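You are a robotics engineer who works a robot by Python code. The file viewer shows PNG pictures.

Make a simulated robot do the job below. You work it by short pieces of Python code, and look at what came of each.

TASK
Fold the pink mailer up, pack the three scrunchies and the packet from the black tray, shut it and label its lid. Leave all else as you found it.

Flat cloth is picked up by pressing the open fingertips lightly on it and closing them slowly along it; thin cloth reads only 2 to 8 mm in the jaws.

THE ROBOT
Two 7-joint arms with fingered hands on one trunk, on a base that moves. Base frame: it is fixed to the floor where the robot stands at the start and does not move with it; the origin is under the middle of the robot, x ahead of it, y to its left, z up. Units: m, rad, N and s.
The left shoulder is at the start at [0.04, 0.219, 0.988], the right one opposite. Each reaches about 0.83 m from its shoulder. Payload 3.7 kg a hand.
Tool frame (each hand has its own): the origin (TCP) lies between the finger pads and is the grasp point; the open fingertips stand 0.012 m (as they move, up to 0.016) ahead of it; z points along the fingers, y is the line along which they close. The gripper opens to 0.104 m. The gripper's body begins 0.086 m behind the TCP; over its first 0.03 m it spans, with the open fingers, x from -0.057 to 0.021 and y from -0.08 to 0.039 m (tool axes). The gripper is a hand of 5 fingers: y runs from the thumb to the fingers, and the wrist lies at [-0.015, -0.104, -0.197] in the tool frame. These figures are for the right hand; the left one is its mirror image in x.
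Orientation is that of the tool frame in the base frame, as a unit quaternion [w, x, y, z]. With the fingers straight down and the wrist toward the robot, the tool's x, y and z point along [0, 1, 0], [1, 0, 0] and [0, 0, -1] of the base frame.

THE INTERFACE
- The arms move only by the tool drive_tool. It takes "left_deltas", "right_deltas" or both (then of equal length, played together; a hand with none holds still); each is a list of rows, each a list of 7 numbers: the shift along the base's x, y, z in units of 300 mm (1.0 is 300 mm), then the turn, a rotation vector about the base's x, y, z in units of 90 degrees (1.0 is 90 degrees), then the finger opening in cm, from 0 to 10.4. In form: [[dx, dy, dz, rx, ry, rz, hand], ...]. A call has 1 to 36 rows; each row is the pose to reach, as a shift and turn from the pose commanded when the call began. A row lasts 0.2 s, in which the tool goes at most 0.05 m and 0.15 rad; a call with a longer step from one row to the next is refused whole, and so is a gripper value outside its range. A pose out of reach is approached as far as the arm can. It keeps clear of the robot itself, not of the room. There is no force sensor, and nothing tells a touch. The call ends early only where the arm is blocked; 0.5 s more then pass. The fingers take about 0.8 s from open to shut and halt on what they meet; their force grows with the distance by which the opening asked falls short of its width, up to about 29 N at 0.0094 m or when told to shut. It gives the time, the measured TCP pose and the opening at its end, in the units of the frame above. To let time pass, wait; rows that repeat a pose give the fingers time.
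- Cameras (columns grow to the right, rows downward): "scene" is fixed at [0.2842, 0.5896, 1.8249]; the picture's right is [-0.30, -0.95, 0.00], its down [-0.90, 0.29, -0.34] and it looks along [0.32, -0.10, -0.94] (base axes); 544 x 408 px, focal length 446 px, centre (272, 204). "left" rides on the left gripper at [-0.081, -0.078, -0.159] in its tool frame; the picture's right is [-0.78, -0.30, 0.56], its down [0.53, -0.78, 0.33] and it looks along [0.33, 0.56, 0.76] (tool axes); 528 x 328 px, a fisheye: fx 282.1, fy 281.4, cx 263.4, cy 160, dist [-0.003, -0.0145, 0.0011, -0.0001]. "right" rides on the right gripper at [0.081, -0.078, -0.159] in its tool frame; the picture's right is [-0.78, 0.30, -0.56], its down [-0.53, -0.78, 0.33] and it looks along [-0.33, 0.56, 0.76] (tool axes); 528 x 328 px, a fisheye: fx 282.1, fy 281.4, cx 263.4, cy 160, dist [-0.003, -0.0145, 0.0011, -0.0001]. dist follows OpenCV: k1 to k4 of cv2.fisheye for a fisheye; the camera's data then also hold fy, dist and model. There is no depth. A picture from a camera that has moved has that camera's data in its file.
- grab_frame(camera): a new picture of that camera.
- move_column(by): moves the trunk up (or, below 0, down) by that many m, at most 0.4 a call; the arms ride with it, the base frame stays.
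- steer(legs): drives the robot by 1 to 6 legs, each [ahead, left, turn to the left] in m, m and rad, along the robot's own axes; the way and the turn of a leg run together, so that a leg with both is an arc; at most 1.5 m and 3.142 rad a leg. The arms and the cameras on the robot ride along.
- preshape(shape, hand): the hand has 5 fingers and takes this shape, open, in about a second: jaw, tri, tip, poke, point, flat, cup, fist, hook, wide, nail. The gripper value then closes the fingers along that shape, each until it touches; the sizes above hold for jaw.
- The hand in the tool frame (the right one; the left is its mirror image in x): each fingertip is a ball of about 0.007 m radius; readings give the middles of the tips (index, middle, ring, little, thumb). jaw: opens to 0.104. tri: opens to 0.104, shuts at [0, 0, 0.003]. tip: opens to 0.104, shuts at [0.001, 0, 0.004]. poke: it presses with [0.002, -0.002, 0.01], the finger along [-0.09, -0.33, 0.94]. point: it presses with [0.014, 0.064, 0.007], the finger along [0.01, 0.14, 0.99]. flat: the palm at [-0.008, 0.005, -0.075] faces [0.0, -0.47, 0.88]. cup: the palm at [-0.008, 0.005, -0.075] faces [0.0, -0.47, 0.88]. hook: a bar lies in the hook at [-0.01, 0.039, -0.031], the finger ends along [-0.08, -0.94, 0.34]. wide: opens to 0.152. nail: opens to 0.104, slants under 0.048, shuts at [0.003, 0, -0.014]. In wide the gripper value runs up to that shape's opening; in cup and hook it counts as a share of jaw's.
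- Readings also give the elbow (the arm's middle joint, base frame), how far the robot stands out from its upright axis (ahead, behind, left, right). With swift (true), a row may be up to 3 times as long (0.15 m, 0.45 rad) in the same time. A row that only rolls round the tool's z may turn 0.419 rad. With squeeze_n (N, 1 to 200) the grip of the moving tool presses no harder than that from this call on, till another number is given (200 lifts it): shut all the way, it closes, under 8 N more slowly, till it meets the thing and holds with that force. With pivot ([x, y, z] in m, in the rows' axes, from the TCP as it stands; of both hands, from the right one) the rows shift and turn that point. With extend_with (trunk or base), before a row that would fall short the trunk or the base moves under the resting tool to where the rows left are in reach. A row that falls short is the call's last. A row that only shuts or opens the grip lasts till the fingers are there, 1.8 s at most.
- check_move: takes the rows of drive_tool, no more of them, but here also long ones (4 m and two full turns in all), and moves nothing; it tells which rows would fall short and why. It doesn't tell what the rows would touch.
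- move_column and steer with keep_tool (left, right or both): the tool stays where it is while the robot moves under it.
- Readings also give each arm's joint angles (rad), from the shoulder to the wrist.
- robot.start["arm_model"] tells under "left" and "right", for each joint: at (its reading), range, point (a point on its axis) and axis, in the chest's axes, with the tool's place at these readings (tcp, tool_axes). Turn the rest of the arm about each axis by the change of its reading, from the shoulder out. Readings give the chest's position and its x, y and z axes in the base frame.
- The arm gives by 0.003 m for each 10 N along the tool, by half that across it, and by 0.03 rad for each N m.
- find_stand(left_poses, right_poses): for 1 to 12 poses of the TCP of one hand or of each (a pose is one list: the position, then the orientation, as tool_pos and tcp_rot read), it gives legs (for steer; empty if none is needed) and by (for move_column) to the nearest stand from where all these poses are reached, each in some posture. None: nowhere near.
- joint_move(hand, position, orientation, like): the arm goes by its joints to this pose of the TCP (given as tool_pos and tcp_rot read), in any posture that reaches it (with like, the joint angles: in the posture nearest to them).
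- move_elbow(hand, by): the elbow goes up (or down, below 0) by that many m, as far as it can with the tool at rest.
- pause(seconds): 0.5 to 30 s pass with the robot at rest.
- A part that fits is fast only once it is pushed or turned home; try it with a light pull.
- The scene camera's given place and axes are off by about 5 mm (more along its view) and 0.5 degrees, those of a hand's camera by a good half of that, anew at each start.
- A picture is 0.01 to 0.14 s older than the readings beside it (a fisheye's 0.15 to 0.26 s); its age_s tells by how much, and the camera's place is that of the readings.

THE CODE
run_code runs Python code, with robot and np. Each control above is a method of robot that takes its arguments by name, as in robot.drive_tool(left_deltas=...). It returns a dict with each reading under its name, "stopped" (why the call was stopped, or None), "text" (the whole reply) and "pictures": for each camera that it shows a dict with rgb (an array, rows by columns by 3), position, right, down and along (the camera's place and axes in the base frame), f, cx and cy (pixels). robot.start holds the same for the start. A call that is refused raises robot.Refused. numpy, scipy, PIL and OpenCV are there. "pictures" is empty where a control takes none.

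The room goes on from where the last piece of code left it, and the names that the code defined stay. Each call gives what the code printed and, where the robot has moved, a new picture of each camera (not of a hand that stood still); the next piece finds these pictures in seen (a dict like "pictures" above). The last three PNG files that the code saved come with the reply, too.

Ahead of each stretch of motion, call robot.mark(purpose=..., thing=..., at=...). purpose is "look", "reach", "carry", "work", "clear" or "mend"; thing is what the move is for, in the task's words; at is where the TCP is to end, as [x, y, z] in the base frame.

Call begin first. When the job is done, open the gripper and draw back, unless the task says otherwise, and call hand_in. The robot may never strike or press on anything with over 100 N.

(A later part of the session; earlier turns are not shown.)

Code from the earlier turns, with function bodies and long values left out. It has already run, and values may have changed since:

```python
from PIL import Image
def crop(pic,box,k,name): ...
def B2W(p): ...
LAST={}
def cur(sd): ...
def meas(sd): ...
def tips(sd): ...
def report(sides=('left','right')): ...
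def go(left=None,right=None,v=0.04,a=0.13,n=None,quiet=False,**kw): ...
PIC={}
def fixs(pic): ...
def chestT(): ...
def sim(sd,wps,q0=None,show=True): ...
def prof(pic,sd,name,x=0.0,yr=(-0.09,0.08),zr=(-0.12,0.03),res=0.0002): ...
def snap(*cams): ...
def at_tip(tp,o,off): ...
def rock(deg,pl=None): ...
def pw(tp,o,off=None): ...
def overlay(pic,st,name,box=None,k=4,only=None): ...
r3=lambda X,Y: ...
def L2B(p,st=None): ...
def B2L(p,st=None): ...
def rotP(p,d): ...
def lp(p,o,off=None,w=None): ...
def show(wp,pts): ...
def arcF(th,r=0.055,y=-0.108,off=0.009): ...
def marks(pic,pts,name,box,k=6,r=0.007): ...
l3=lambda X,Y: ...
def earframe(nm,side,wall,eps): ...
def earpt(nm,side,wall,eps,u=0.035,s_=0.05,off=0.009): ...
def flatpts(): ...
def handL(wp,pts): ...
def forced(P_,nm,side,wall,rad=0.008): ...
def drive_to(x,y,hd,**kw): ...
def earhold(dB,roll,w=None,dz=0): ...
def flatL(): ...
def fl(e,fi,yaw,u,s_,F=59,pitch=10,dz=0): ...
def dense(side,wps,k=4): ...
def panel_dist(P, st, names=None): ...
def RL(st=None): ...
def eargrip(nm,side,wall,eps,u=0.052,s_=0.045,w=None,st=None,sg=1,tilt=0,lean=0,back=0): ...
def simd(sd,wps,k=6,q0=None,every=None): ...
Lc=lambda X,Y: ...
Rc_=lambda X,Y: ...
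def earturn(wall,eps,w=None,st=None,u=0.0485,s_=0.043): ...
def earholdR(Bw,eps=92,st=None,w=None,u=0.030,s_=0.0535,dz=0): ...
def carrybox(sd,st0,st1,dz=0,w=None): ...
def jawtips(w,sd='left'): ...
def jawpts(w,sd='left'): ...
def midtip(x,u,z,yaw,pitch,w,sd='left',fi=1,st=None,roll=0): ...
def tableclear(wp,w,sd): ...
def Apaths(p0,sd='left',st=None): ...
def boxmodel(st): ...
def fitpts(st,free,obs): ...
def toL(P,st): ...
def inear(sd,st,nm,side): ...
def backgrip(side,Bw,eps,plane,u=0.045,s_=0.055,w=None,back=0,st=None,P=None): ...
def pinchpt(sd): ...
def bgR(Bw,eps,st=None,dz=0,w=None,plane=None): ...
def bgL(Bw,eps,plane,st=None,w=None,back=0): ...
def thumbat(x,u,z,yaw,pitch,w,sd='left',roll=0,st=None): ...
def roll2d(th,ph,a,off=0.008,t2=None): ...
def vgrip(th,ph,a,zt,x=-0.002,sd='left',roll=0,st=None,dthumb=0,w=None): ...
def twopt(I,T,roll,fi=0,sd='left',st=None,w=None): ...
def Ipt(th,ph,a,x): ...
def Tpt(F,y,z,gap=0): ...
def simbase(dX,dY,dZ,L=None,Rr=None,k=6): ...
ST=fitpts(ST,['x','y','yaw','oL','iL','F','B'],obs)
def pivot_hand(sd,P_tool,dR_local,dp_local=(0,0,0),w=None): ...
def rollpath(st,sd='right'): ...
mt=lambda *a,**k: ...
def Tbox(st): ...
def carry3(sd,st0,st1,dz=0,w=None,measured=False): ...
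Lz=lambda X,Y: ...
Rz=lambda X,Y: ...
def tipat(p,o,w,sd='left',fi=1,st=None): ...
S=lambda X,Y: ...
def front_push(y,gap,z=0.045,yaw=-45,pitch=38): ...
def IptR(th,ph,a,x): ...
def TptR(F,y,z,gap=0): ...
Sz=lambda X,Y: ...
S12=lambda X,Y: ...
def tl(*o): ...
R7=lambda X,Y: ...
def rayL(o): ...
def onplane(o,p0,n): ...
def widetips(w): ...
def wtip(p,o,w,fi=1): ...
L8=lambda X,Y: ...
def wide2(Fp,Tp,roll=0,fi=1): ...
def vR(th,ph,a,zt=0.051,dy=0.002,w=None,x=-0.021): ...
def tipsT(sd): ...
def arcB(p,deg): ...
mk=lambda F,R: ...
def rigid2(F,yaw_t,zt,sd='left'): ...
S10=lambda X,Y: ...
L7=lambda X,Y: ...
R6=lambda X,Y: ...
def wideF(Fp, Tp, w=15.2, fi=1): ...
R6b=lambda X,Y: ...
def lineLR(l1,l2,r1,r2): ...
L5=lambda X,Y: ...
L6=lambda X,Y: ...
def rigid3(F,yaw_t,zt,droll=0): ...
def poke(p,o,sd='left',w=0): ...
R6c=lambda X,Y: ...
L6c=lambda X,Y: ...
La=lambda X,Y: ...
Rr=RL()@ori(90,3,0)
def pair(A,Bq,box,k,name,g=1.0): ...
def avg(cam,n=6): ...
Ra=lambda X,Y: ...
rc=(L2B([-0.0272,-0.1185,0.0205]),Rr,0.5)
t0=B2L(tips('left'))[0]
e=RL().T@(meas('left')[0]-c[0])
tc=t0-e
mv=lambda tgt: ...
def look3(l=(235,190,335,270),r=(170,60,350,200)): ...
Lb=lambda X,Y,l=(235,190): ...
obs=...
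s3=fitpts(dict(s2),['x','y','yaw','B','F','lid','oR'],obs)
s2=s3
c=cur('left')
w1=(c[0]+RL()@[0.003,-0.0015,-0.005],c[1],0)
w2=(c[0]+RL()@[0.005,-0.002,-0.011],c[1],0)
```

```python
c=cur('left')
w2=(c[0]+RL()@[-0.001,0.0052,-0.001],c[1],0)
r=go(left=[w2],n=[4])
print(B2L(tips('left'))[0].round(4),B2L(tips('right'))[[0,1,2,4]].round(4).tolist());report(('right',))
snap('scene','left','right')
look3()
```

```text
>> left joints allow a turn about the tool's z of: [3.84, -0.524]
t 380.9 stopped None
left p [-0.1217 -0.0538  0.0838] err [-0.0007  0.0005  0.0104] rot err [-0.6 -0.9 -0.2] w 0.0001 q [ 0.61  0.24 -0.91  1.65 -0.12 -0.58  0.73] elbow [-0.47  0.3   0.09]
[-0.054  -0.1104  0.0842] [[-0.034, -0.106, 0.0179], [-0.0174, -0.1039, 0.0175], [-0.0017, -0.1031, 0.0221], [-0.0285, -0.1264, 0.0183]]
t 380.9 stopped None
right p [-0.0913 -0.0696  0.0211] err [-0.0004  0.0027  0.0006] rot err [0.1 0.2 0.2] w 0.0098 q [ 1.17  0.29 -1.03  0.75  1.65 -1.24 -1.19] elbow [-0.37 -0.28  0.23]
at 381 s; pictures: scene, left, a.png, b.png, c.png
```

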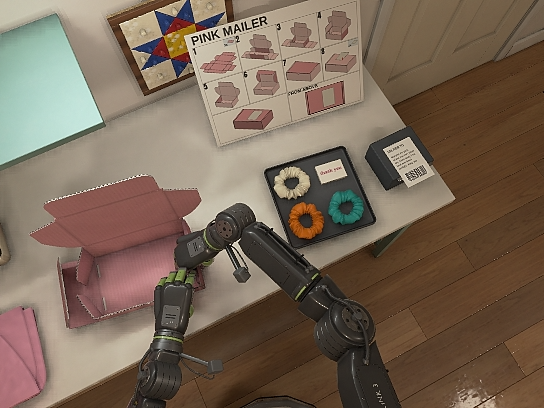

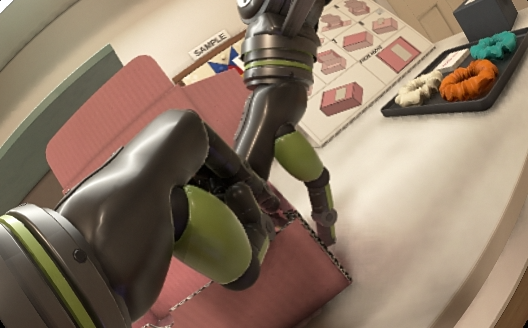

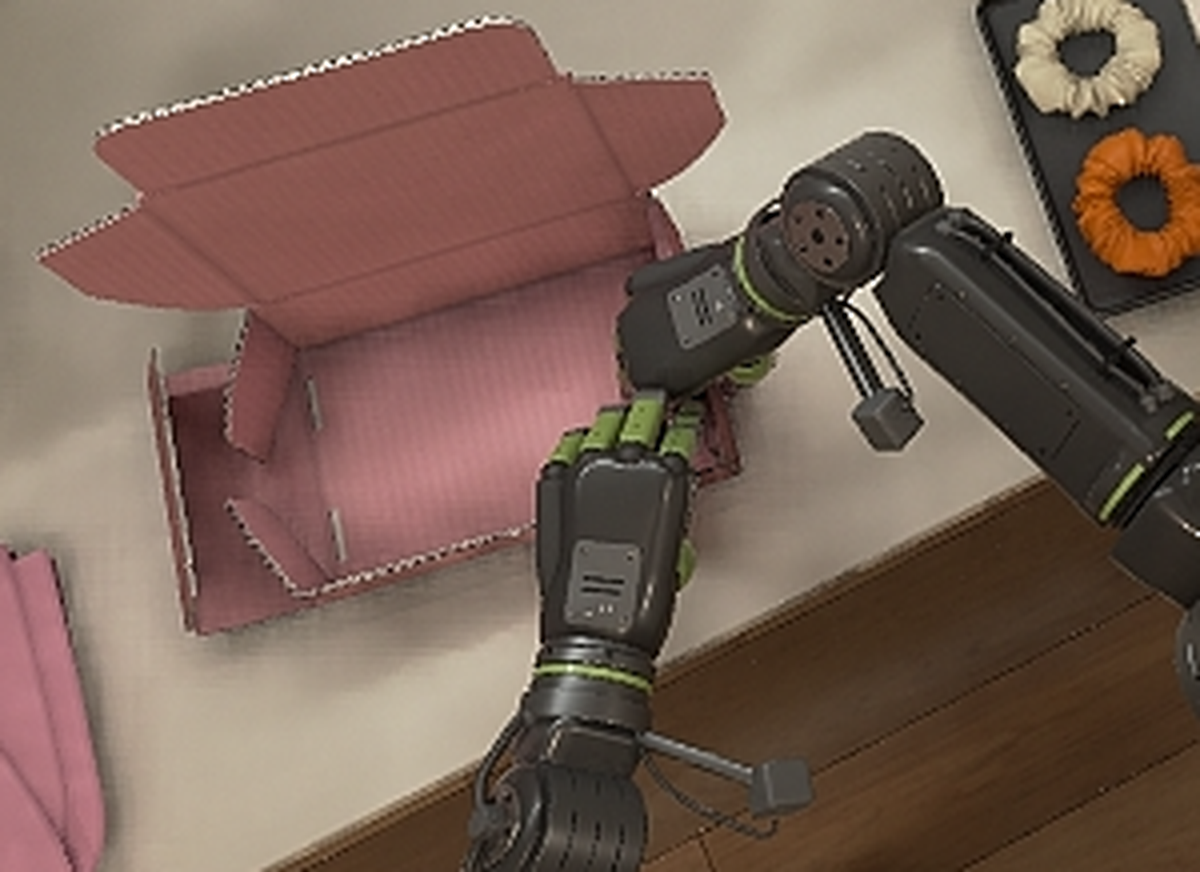

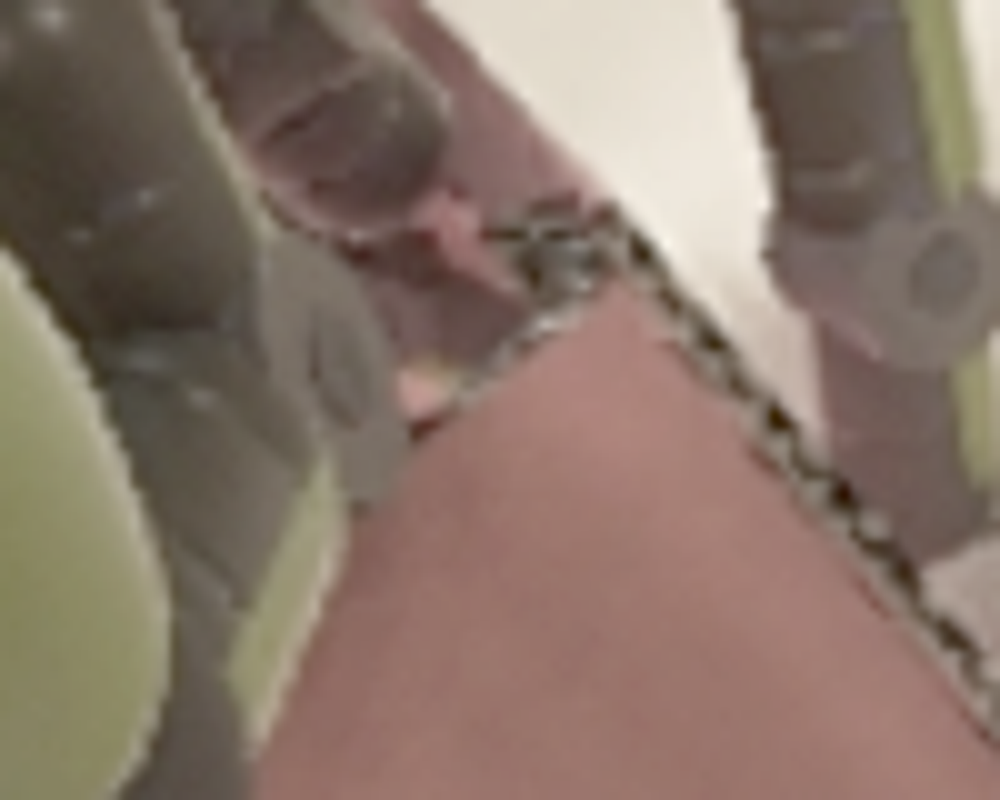

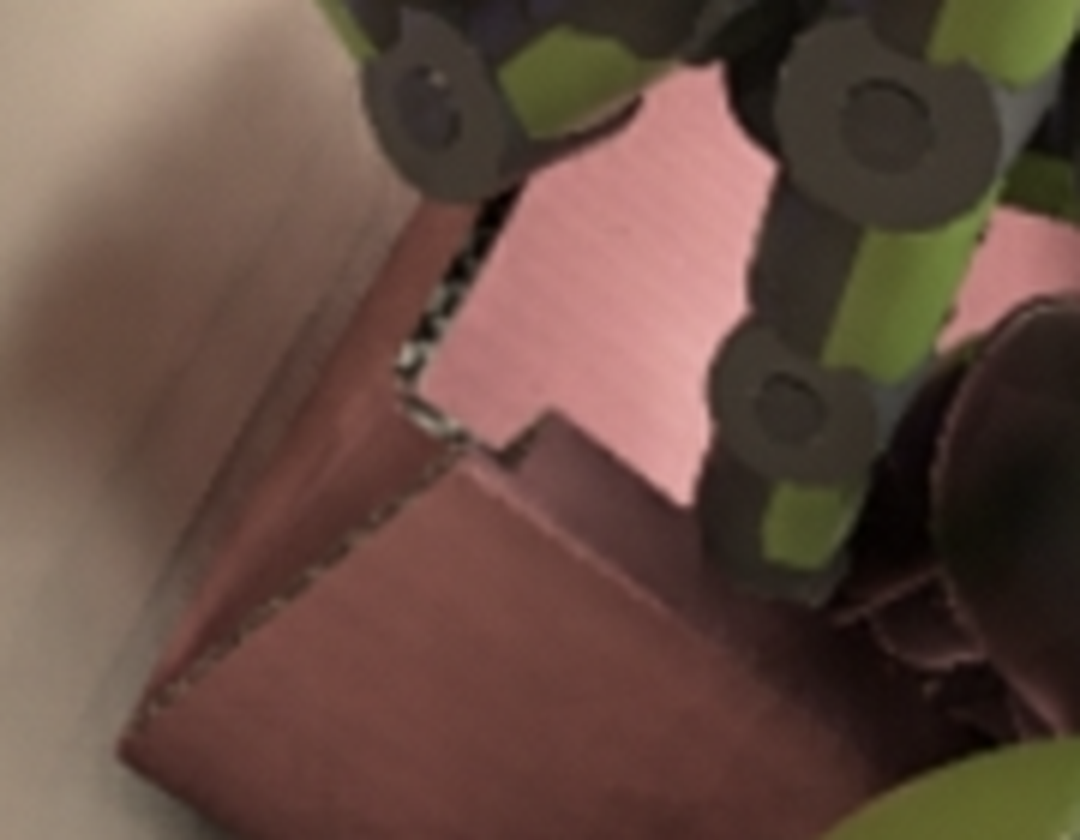

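```python
bef=dict(PIC)
Rr=cur('right')[1]
r1=(L2B([-0.0275,-0.1135,0.0215]),Rr,1.3)
r2=(L2B([-0.0275,-0.1055,0.0235]),Rr,3.0)
robot.mark(purpose='work',thing='right inner wall of the pink mailer: let its tabs find the slots, and check',at=list(map(float,B2W(r2[0]))))
r=go(right=[r1,r1,r2],n=[5,1,3],squeeze_n=6)
print(B2L(tips('left'))[0].round(4),B2L(tips('right'))[[0,1,2,4]].round(4).tolist());report(('left',))
snap('scene','left','right')
look3()
```

```text
>> right joints allow a turn about the tool's z of: [1.571, -0.175]
t 383.2 stopped None
right p [-0.0887 -0.0567  0.0234] err [ 0.0003  0.0027 -0.0001] rot err [0.1 0.2 0.2] w 0.0335 q [ 1.18  0.25 -1.04  0.72  1.64 -1.24 -1.18] elbow [-0.37 -0.26  0.23]
[-0.0567 -0.1099  0.0845] [[-0.0344, -0.0806, 0.0209], [-0.0176, -0.0799, 0.0204], [-0.0007, -0.0805, 0.0247], [-0.027, -0.1296, 0.0211]]
t 383.2 stopped None
left p [-0.121  -0.0546  0.0849] err [ 0.     -0.0002  0.0115] rot err [-0.7 -1.3 -0.3] w 0.0001 q [ 0.62  0.24 -0.91  1.65 -0.12 -0.58  0.74] elbow [-0.47  0.3   0.09]
at 383 s; pictures: scene, right, a.png, b.png, c.png
```

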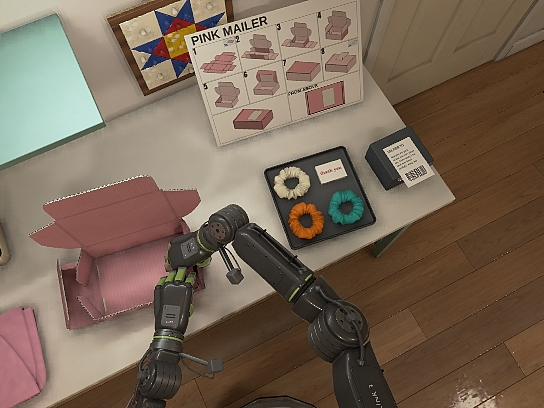

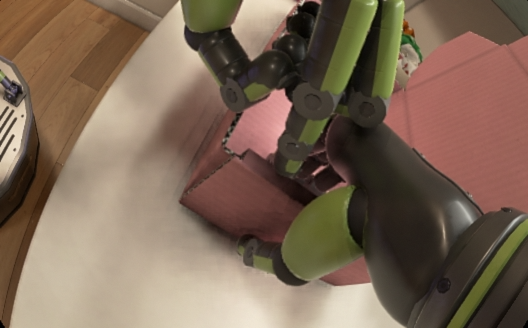

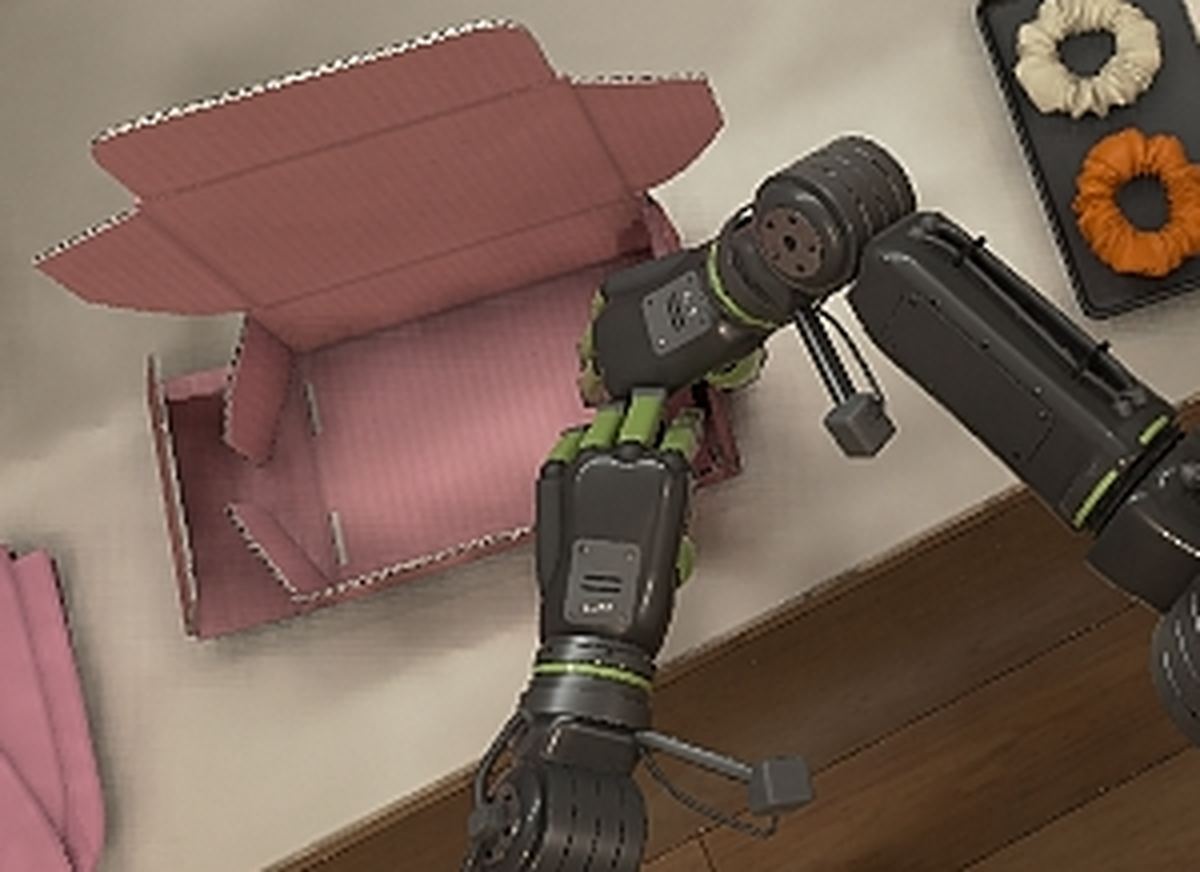

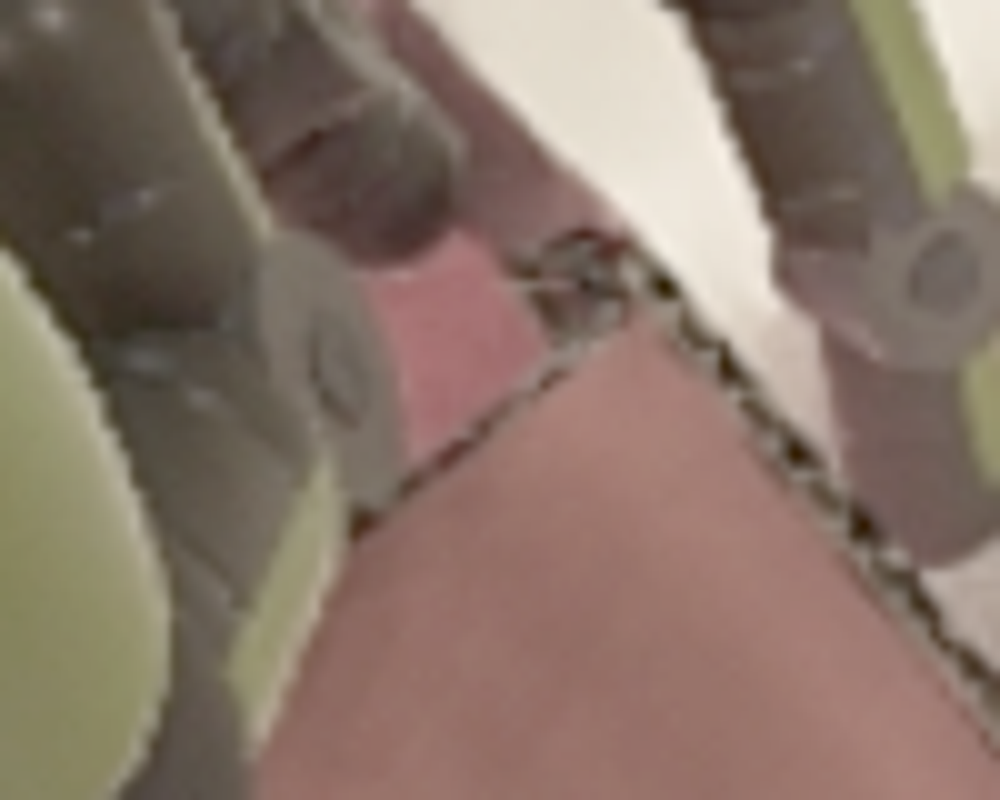

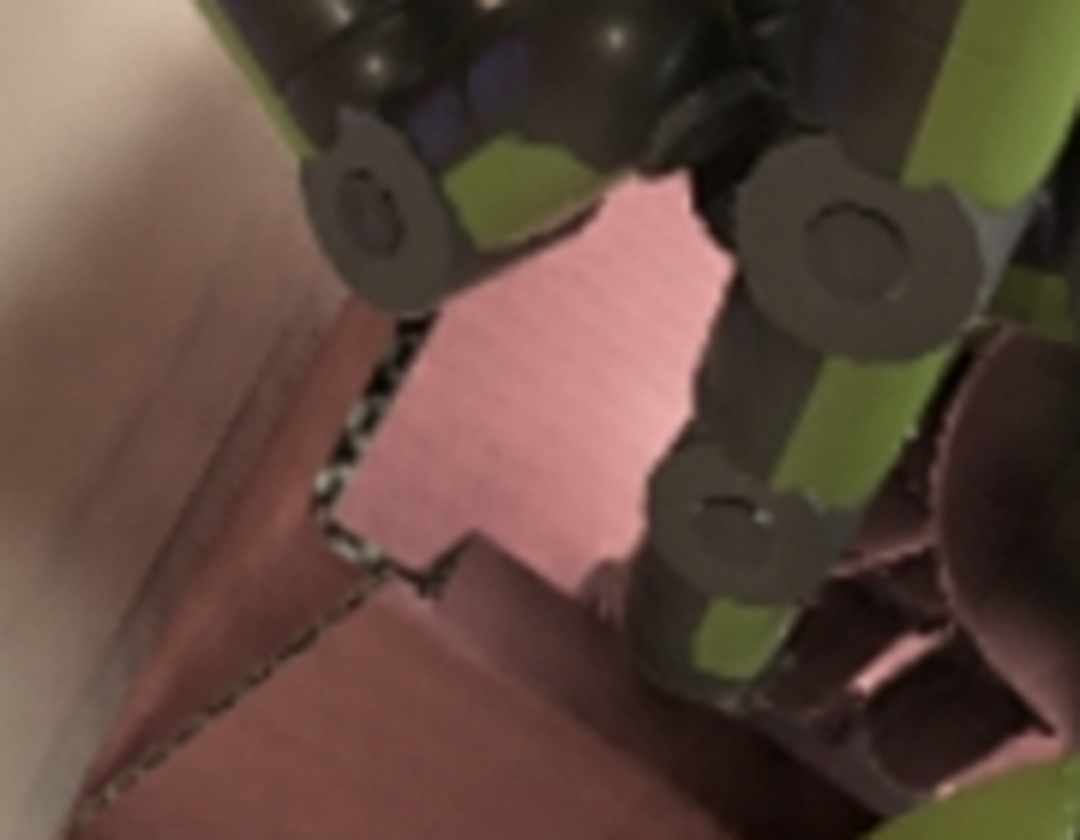

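```python
c=cur('left');Lpress=c
Lease=(c[0]+RL()@[-0.002,-0.0028,0.0095],c[1],0)
r1=(L2B([-0.0265,-0.1150,0.0215]),Rr,1.4)
robot.mark(purpose='work',thing='right inner wall of the pink mailer: tabs into their slots',at=list(map(float,B2W(r1[0]))))
r=go(left=[c,Lease,Lease],right=[r1,r1,r1],n=[3,6,1],squeeze_n=6)
print(B2L(tips('left'))[0].round(4),B2L(tips('right'))[[0,1,2,4]].round(4).tolist())
snap('scene','left','right')
look3()
```

```text
>> left joints allow a turn about the tool's z of: [3.665, -0.524]
>> right joints allow a turn about the tool's z of: [1.571, -0.175]
t 385.5 stopped None
left p [-0.1224 -0.0552  0.0896] err [0.001  0.0016 0.0067] rot err [-0.3 -0.6  0.1] w 0.0001 q [ 0.63  0.24 -0.92  1.67 -0.1  -0.62  0.73] elbow [-0.47  0.3   0.1 ]
right p [-0.0905 -0.0688  0.0211] err [-0.001   0.0002 -0.0004] rot err [0.1 0.2 0.2] w 0.0162 q [ 1.17  0.28 -1.03  0.74  1.64 -1.24 -1.19] elbow [-0.37 -0.27  0.23]
[-0.0649 -0.1084  0.0857] [[-0.0337, -0.1042, 0.0181], [-0.0167, -0.1001, 0.0181], [0.0002, -0.1041, 0.0209], [-0.0277, -0.1279, 0.0183]]
at 385 s; pictures: scene, right, left, a.png, b.png, c.png
```

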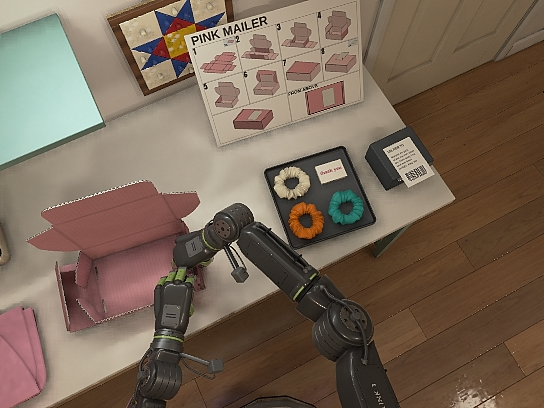

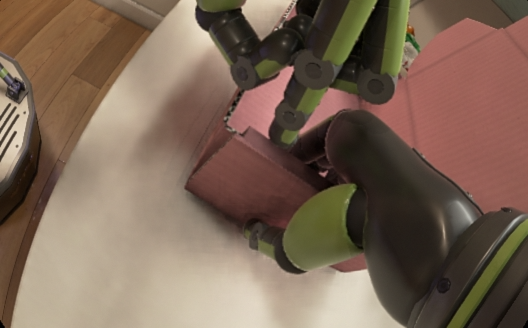

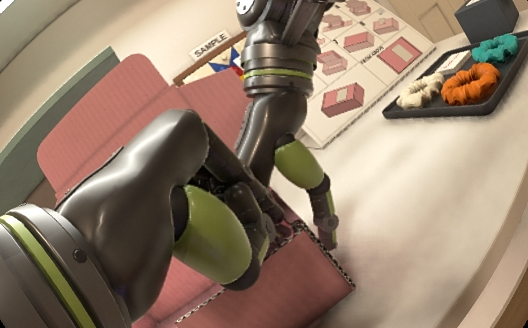

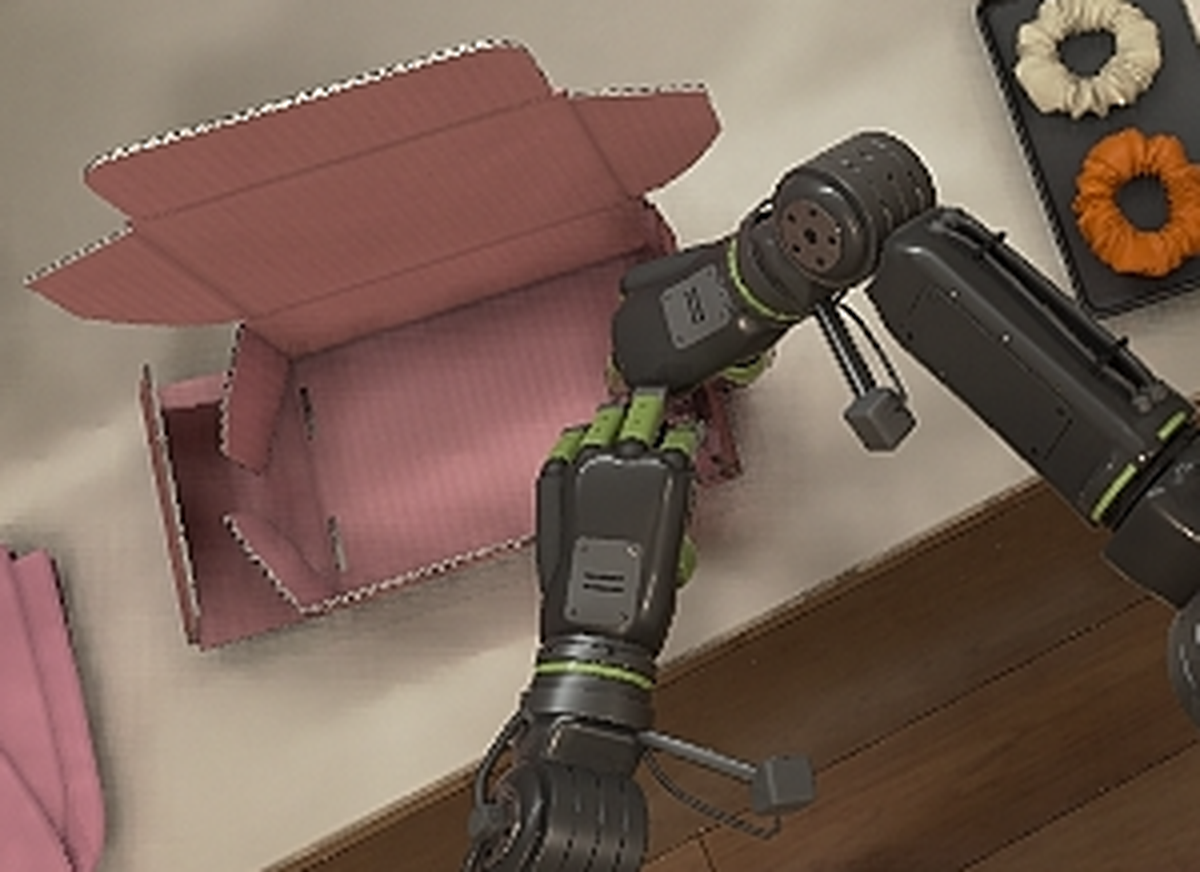

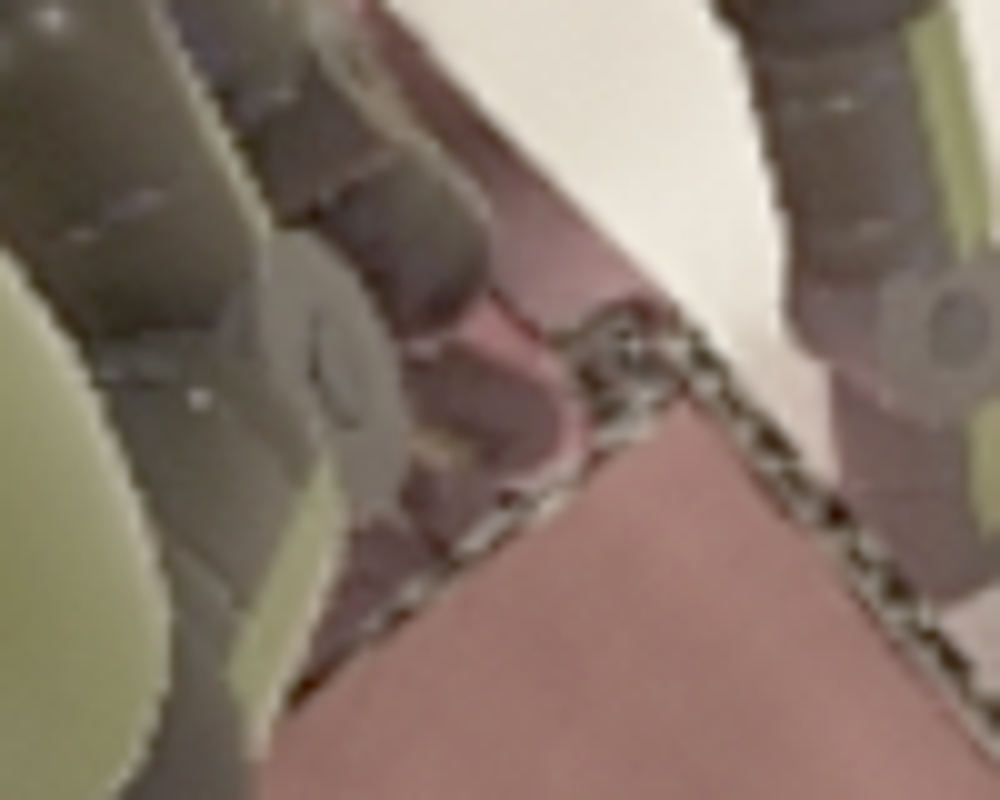

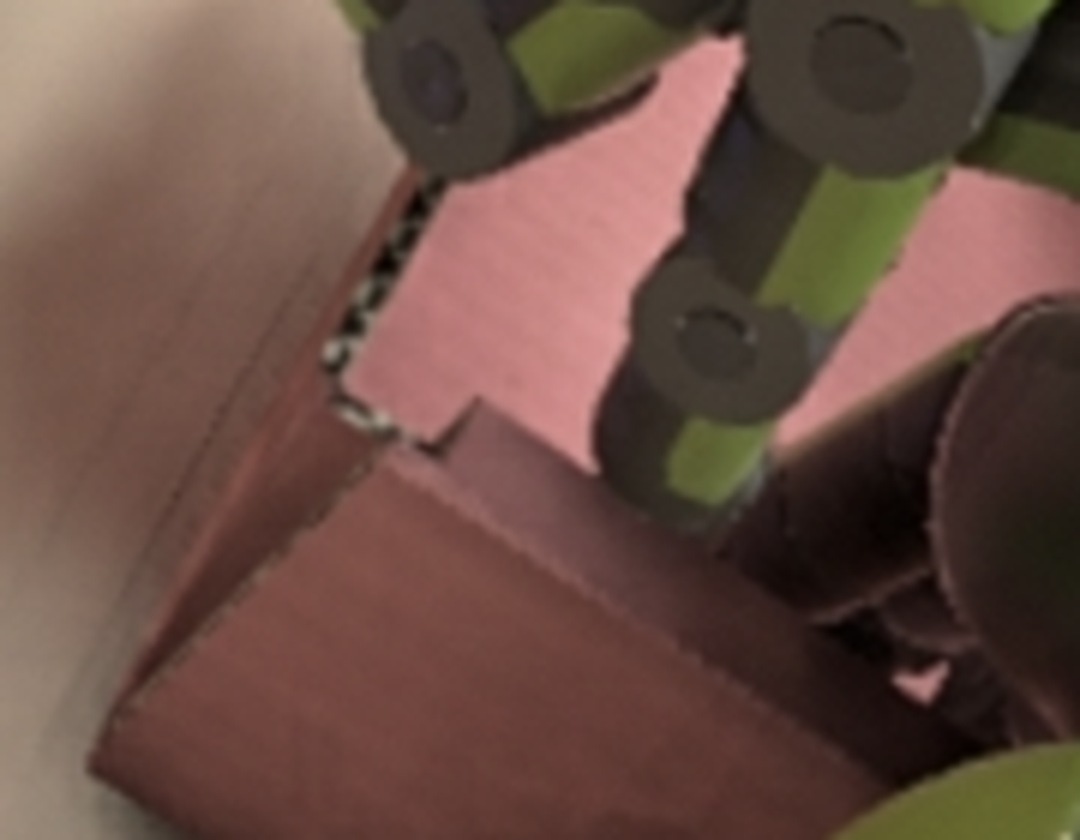

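```python
c=cur('left')
Lease=(c[0]+RL()@[0.0075,-0.002,0.002],c[1],0)
r1=(L2B([-0.0265,-0.1125,0.0215]),Rr,1.8)
r=go(left=[Lease,Lease,Lease],right=[cur('right'),r1,r1],n=[3,4,1],squeeze_n=6)
print(B2L(tips('left'))[0].round(4),B2L(tips('right'))[[0,1,2,4]].round(4).tolist())
snap('scene','left','right')
look3()
```

```text
>> left joints allow a turn about the tool's z of: [3.665, -0.524]
>> right joints allow a turn about the tool's z of: [1.396, -0.175]
t 387.5 stopped None
left p [-0.118  -0.0593  0.0876] err [-0.0016  0.0007  0.0027] rot err [-0.  -0.4  0.1] w 0.0001 q [ 0.64  0.23 -0.92  1.64 -0.09 -0.61  0.72] elbow [-0.46  0.29  0.1 ]
right p [-0.0902 -0.0665  0.0208] err [-0.0011 -0.     -0.0007] rot err [0.1 0.2 0.2] w 0.0182 q [ 1.17  0.27 -1.03  0.73  1.64 -1.24 -1.19] elbow [-0.37 -0.27  0.23]
[-0.0588 -0.1119  0.0844] [[-0.0337, -0.1005, 0.0186], [-0.0167, -0.0978, 0.0178], [-0.0004, -0.1004, 0.0198], [-0.0279, -0.1286, 0.0179]]
at 387 s; pictures: scene, left, a.png, b.png, c.png
```

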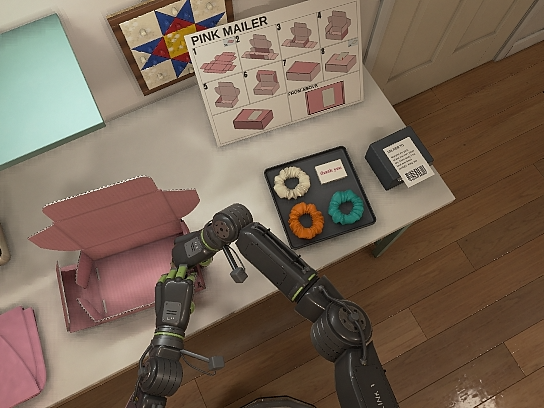

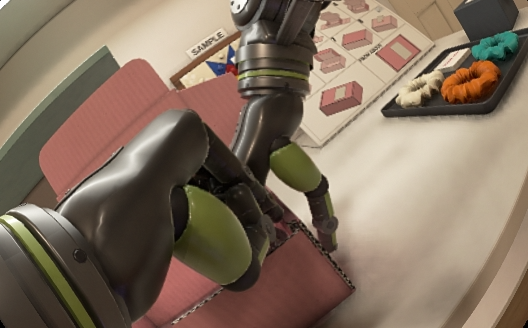

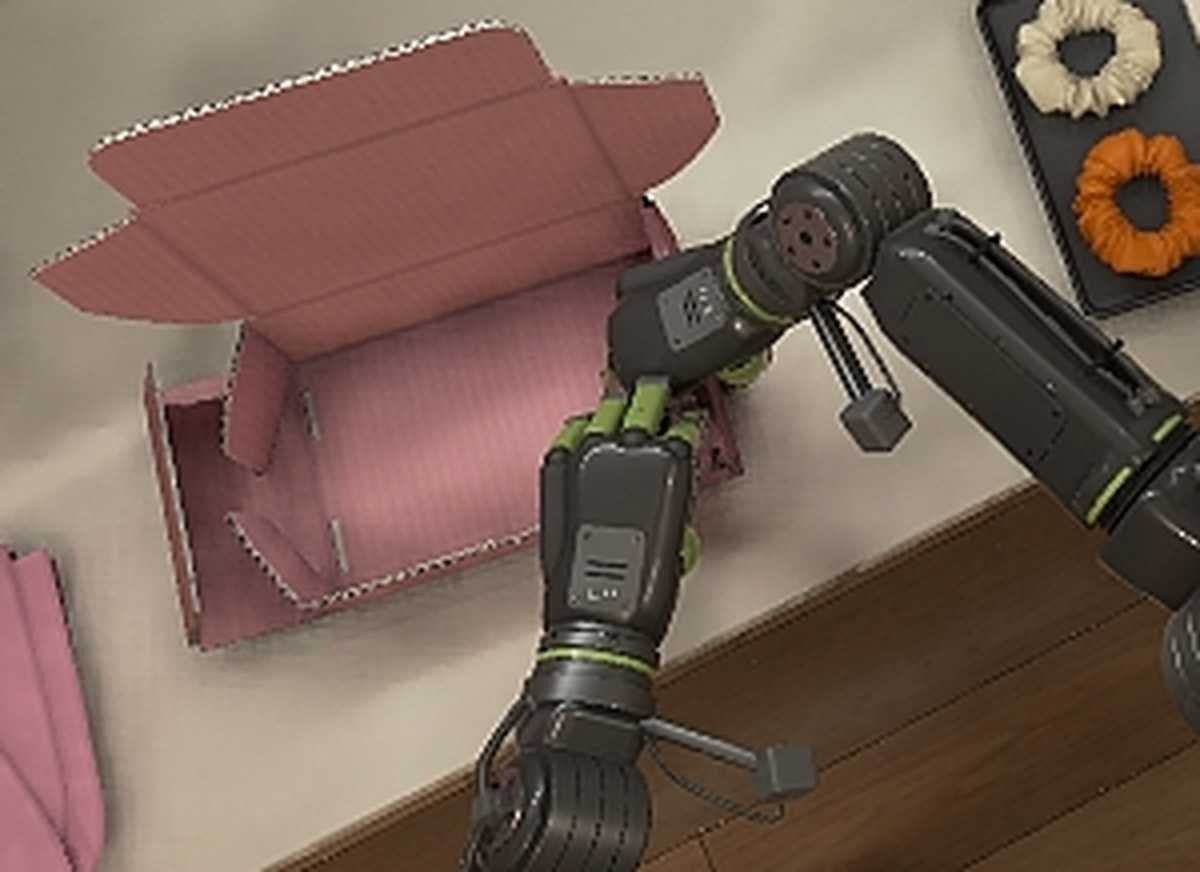

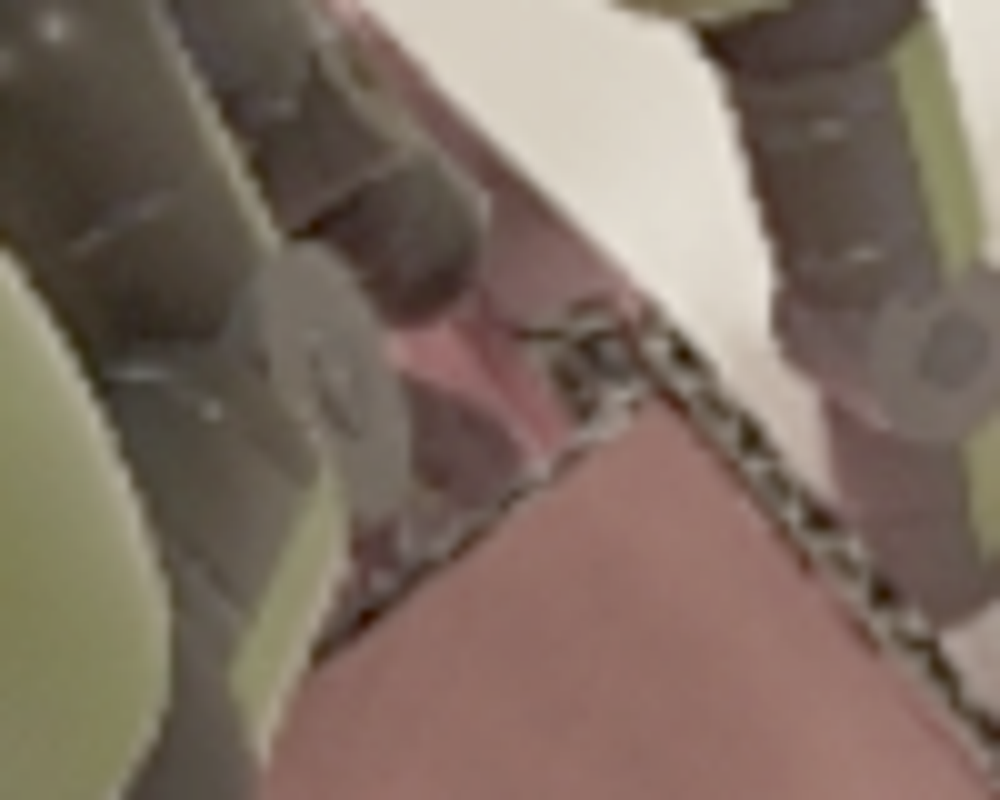

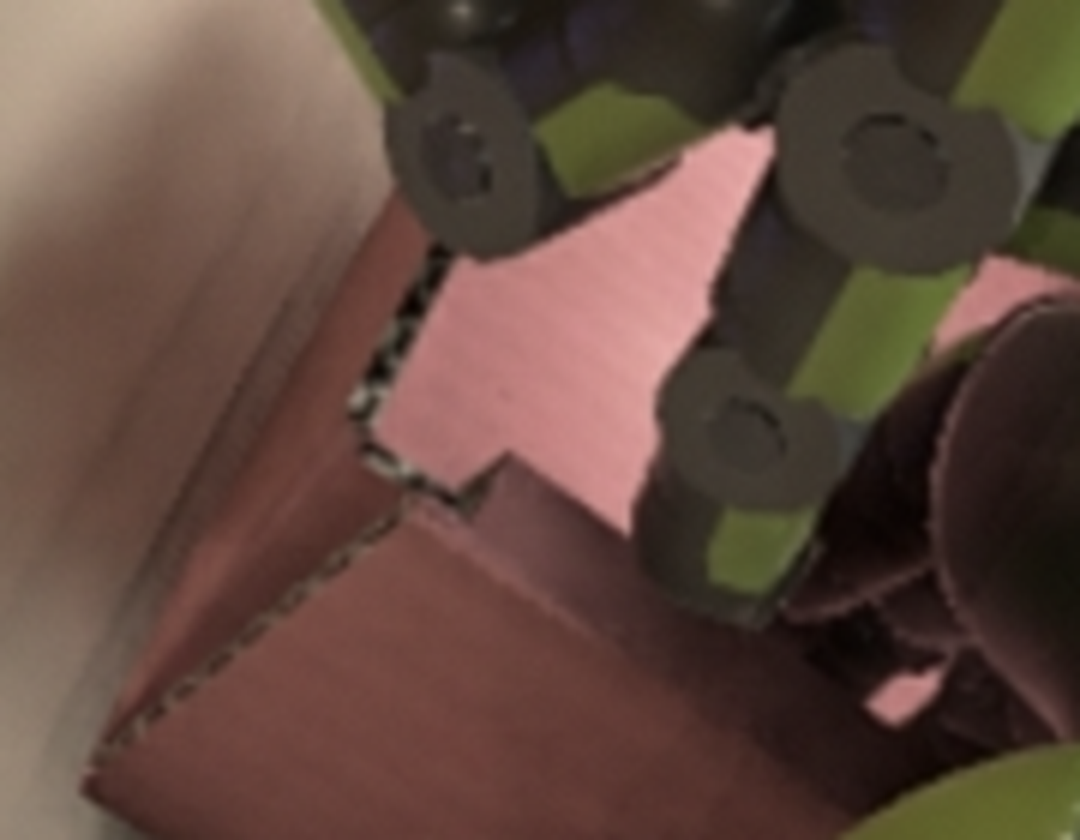

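```python
obs=[S(135,211)+('lid',2),S(552,80)+('lid',3),S(245,320)+('B',2),S(742,472)+('base',0),S(298,360)+('base',2),S(302,609)+('F',2),R6c(82,790)+('base',0),(PIC['left'],356,289)+('base',0),R6c(408,500)+('oR',3)]
s3=fitpts(dict(s2),['x','y','yaw','B','F','lid','oR'],obs)
ST.update({k:s3[k] for k in ('x','y','yaw','B','F','lid')}); s2=s3
print(B2L(tips('left'))[0].round(4),B2L(tips('right'))[[0,1,2,4]].round(4).tolist(),B2L(cur('right')[0]))
cr=cur('right')
r2=(cr[0]+RL()@[0,0.0062,0.002],cr[1],3.0)
r=go(right=[r2,r2],n=[5,1],squeeze_n=6)
print(B2L(tips('left'))[0].round(4),B2L(tips('right'))[[0,1,2,4]].round(4).tolist())
snap('scene','left','right')
look3()
```

```text
{'x': -0.0503, 'y': 0.0422, 'yaw': -7.5009, 'B': 81.6937, 'F': 86.3322, 'lid': 2.4006, 'oR': 89.007} res [ 0.3  0.3  2.3 -0.8  0.6 -0.1  1.1  0.8 -0.5  1.7  1.3 -0.3 -0.8 -2.  -3.  -2.3  0.5  0.2]
[-0.0566 -0.1113  0.0844] [[-0.0312, -0.1006, 0.0186], [-0.0141, -0.0984, 0.0178], [0.0021, -0.1015, 0.0198], [-0.0261, -0.1288, 0.0179]] [-0.0243 -0.1128  0.0215]
>> right joints allow a turn about the tool's z of: [1.396, -0.175]
t 389.2 stopped None
right p [-0.089  -0.0584  0.023 ] err [-0.0007  0.002  -0.0005] rot err [0.1 0.2 0.2] w 0.0286 q [ 1.17  0.26 -1.03  0.72  1.64 -1.24 -1.18] elbow [-0.37 -0.26  0.23]
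[-0.0494 -0.1132  0.0861] [[-0.0315, -0.0821, 0.0201], [-0.0148, -0.0827, 0.0202], [0.002, -0.0814, 0.0231], [-0.0254, -0.1275, 0.0191]]
at 389 s; pictures: scene, right, a.png, b.png, c.png
```

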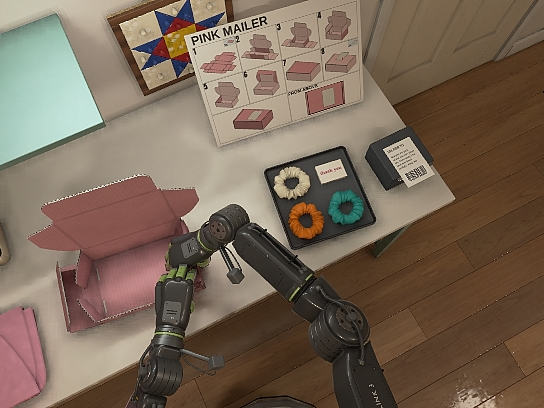

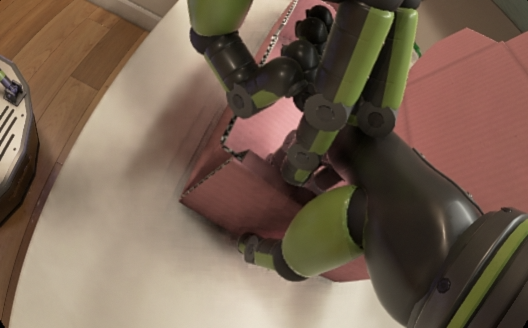

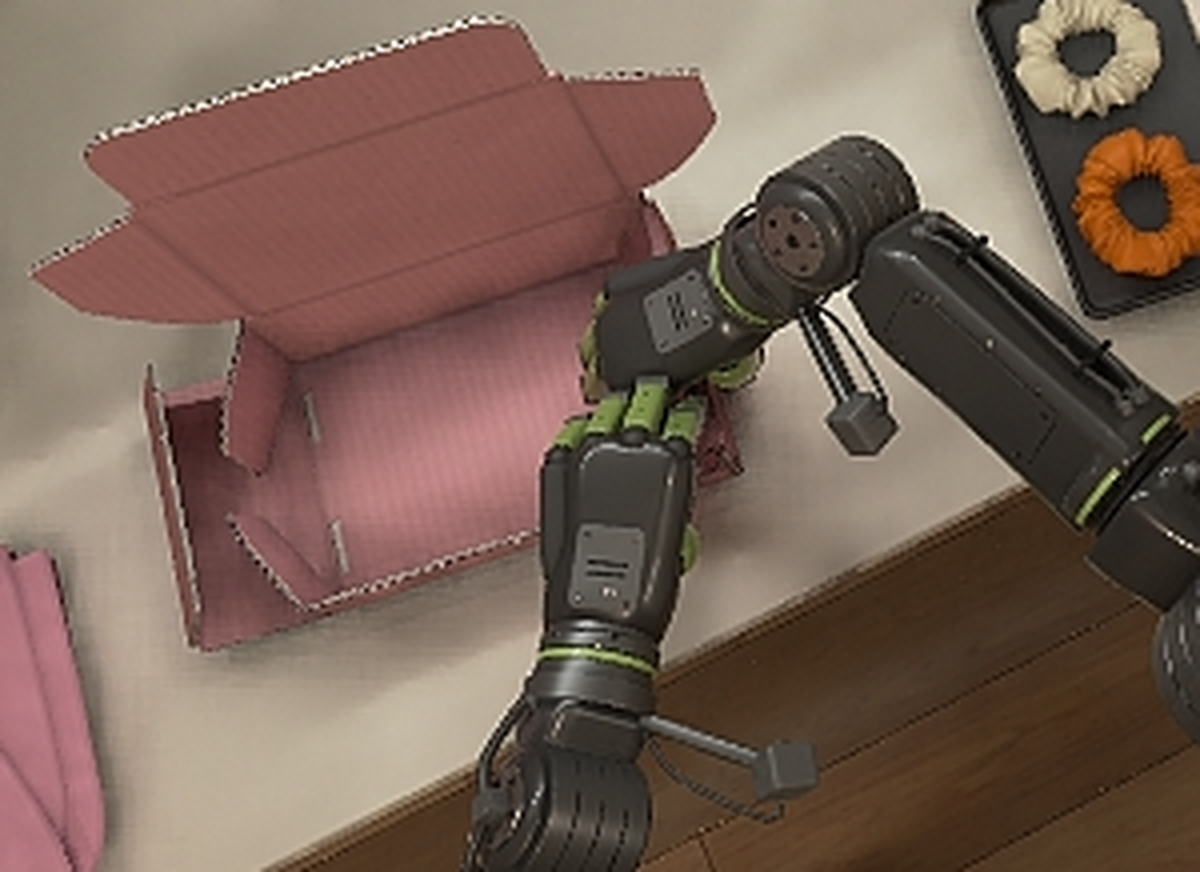

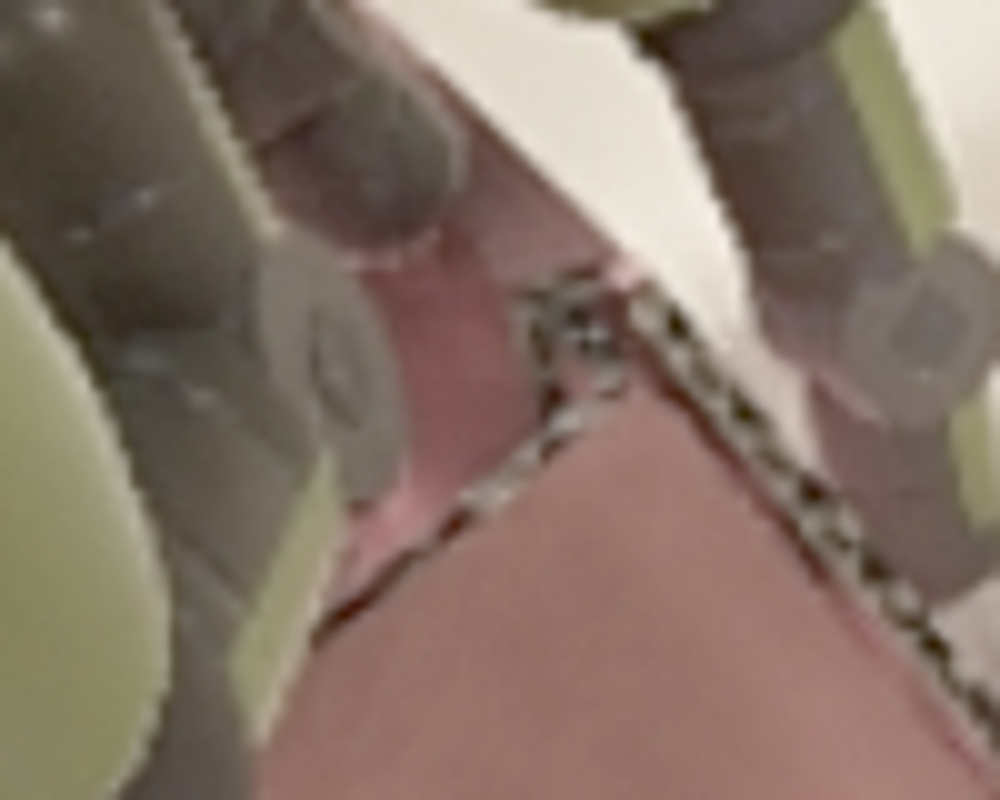

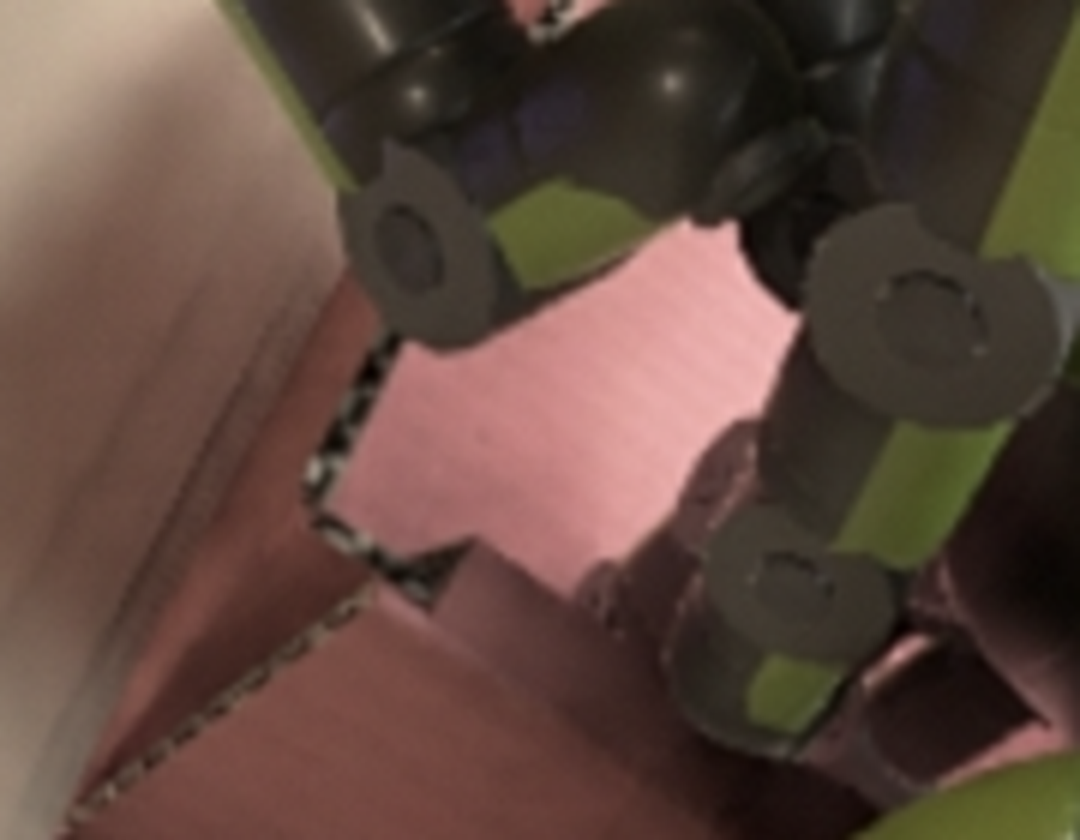

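```python
c=cur('left');print(B2L(c[0]),B2L(meas('left')[0]))
Lp=(c[0]+RL()@[-0.0055,0.0045,-0.009],c[1],0)
r=go(left=[Lp],n=[6])
print(B2L(tips('left'))[0].round(4),B2L(tips('right'))[[0,1,2,4]].round(4).tolist())
snap('scene','left','right')
look3()
```

```text
[-0.0521 -0.1099  0.0849] [-0.0536 -0.1088  0.0865]
>> left joints allow a turn about the tool's z of: [3.665, -0.524]
t 390.9 stopped None
left p [-0.1218 -0.055   0.0839] err [-0.0006 -0.0003  0.008 ] rot err [-0.3 -0.8  0. ] w 0.0001 q [ 0.62  0.24 -0.91  1.65 -0.11 -0.59  0.72] elbow [-0.47  0.3   0.1 ]
[-0.0506 -0.1105  0.085 ] [[-0.0303, -0.0835, 0.0195], [-0.0136, -0.0841, 0.0196], [0.0032, -0.0827, 0.0225], [-0.0242, -0.1288, 0.0185]]
at 391 s; pictures: scene, left, a.png, b.png, c.png
```

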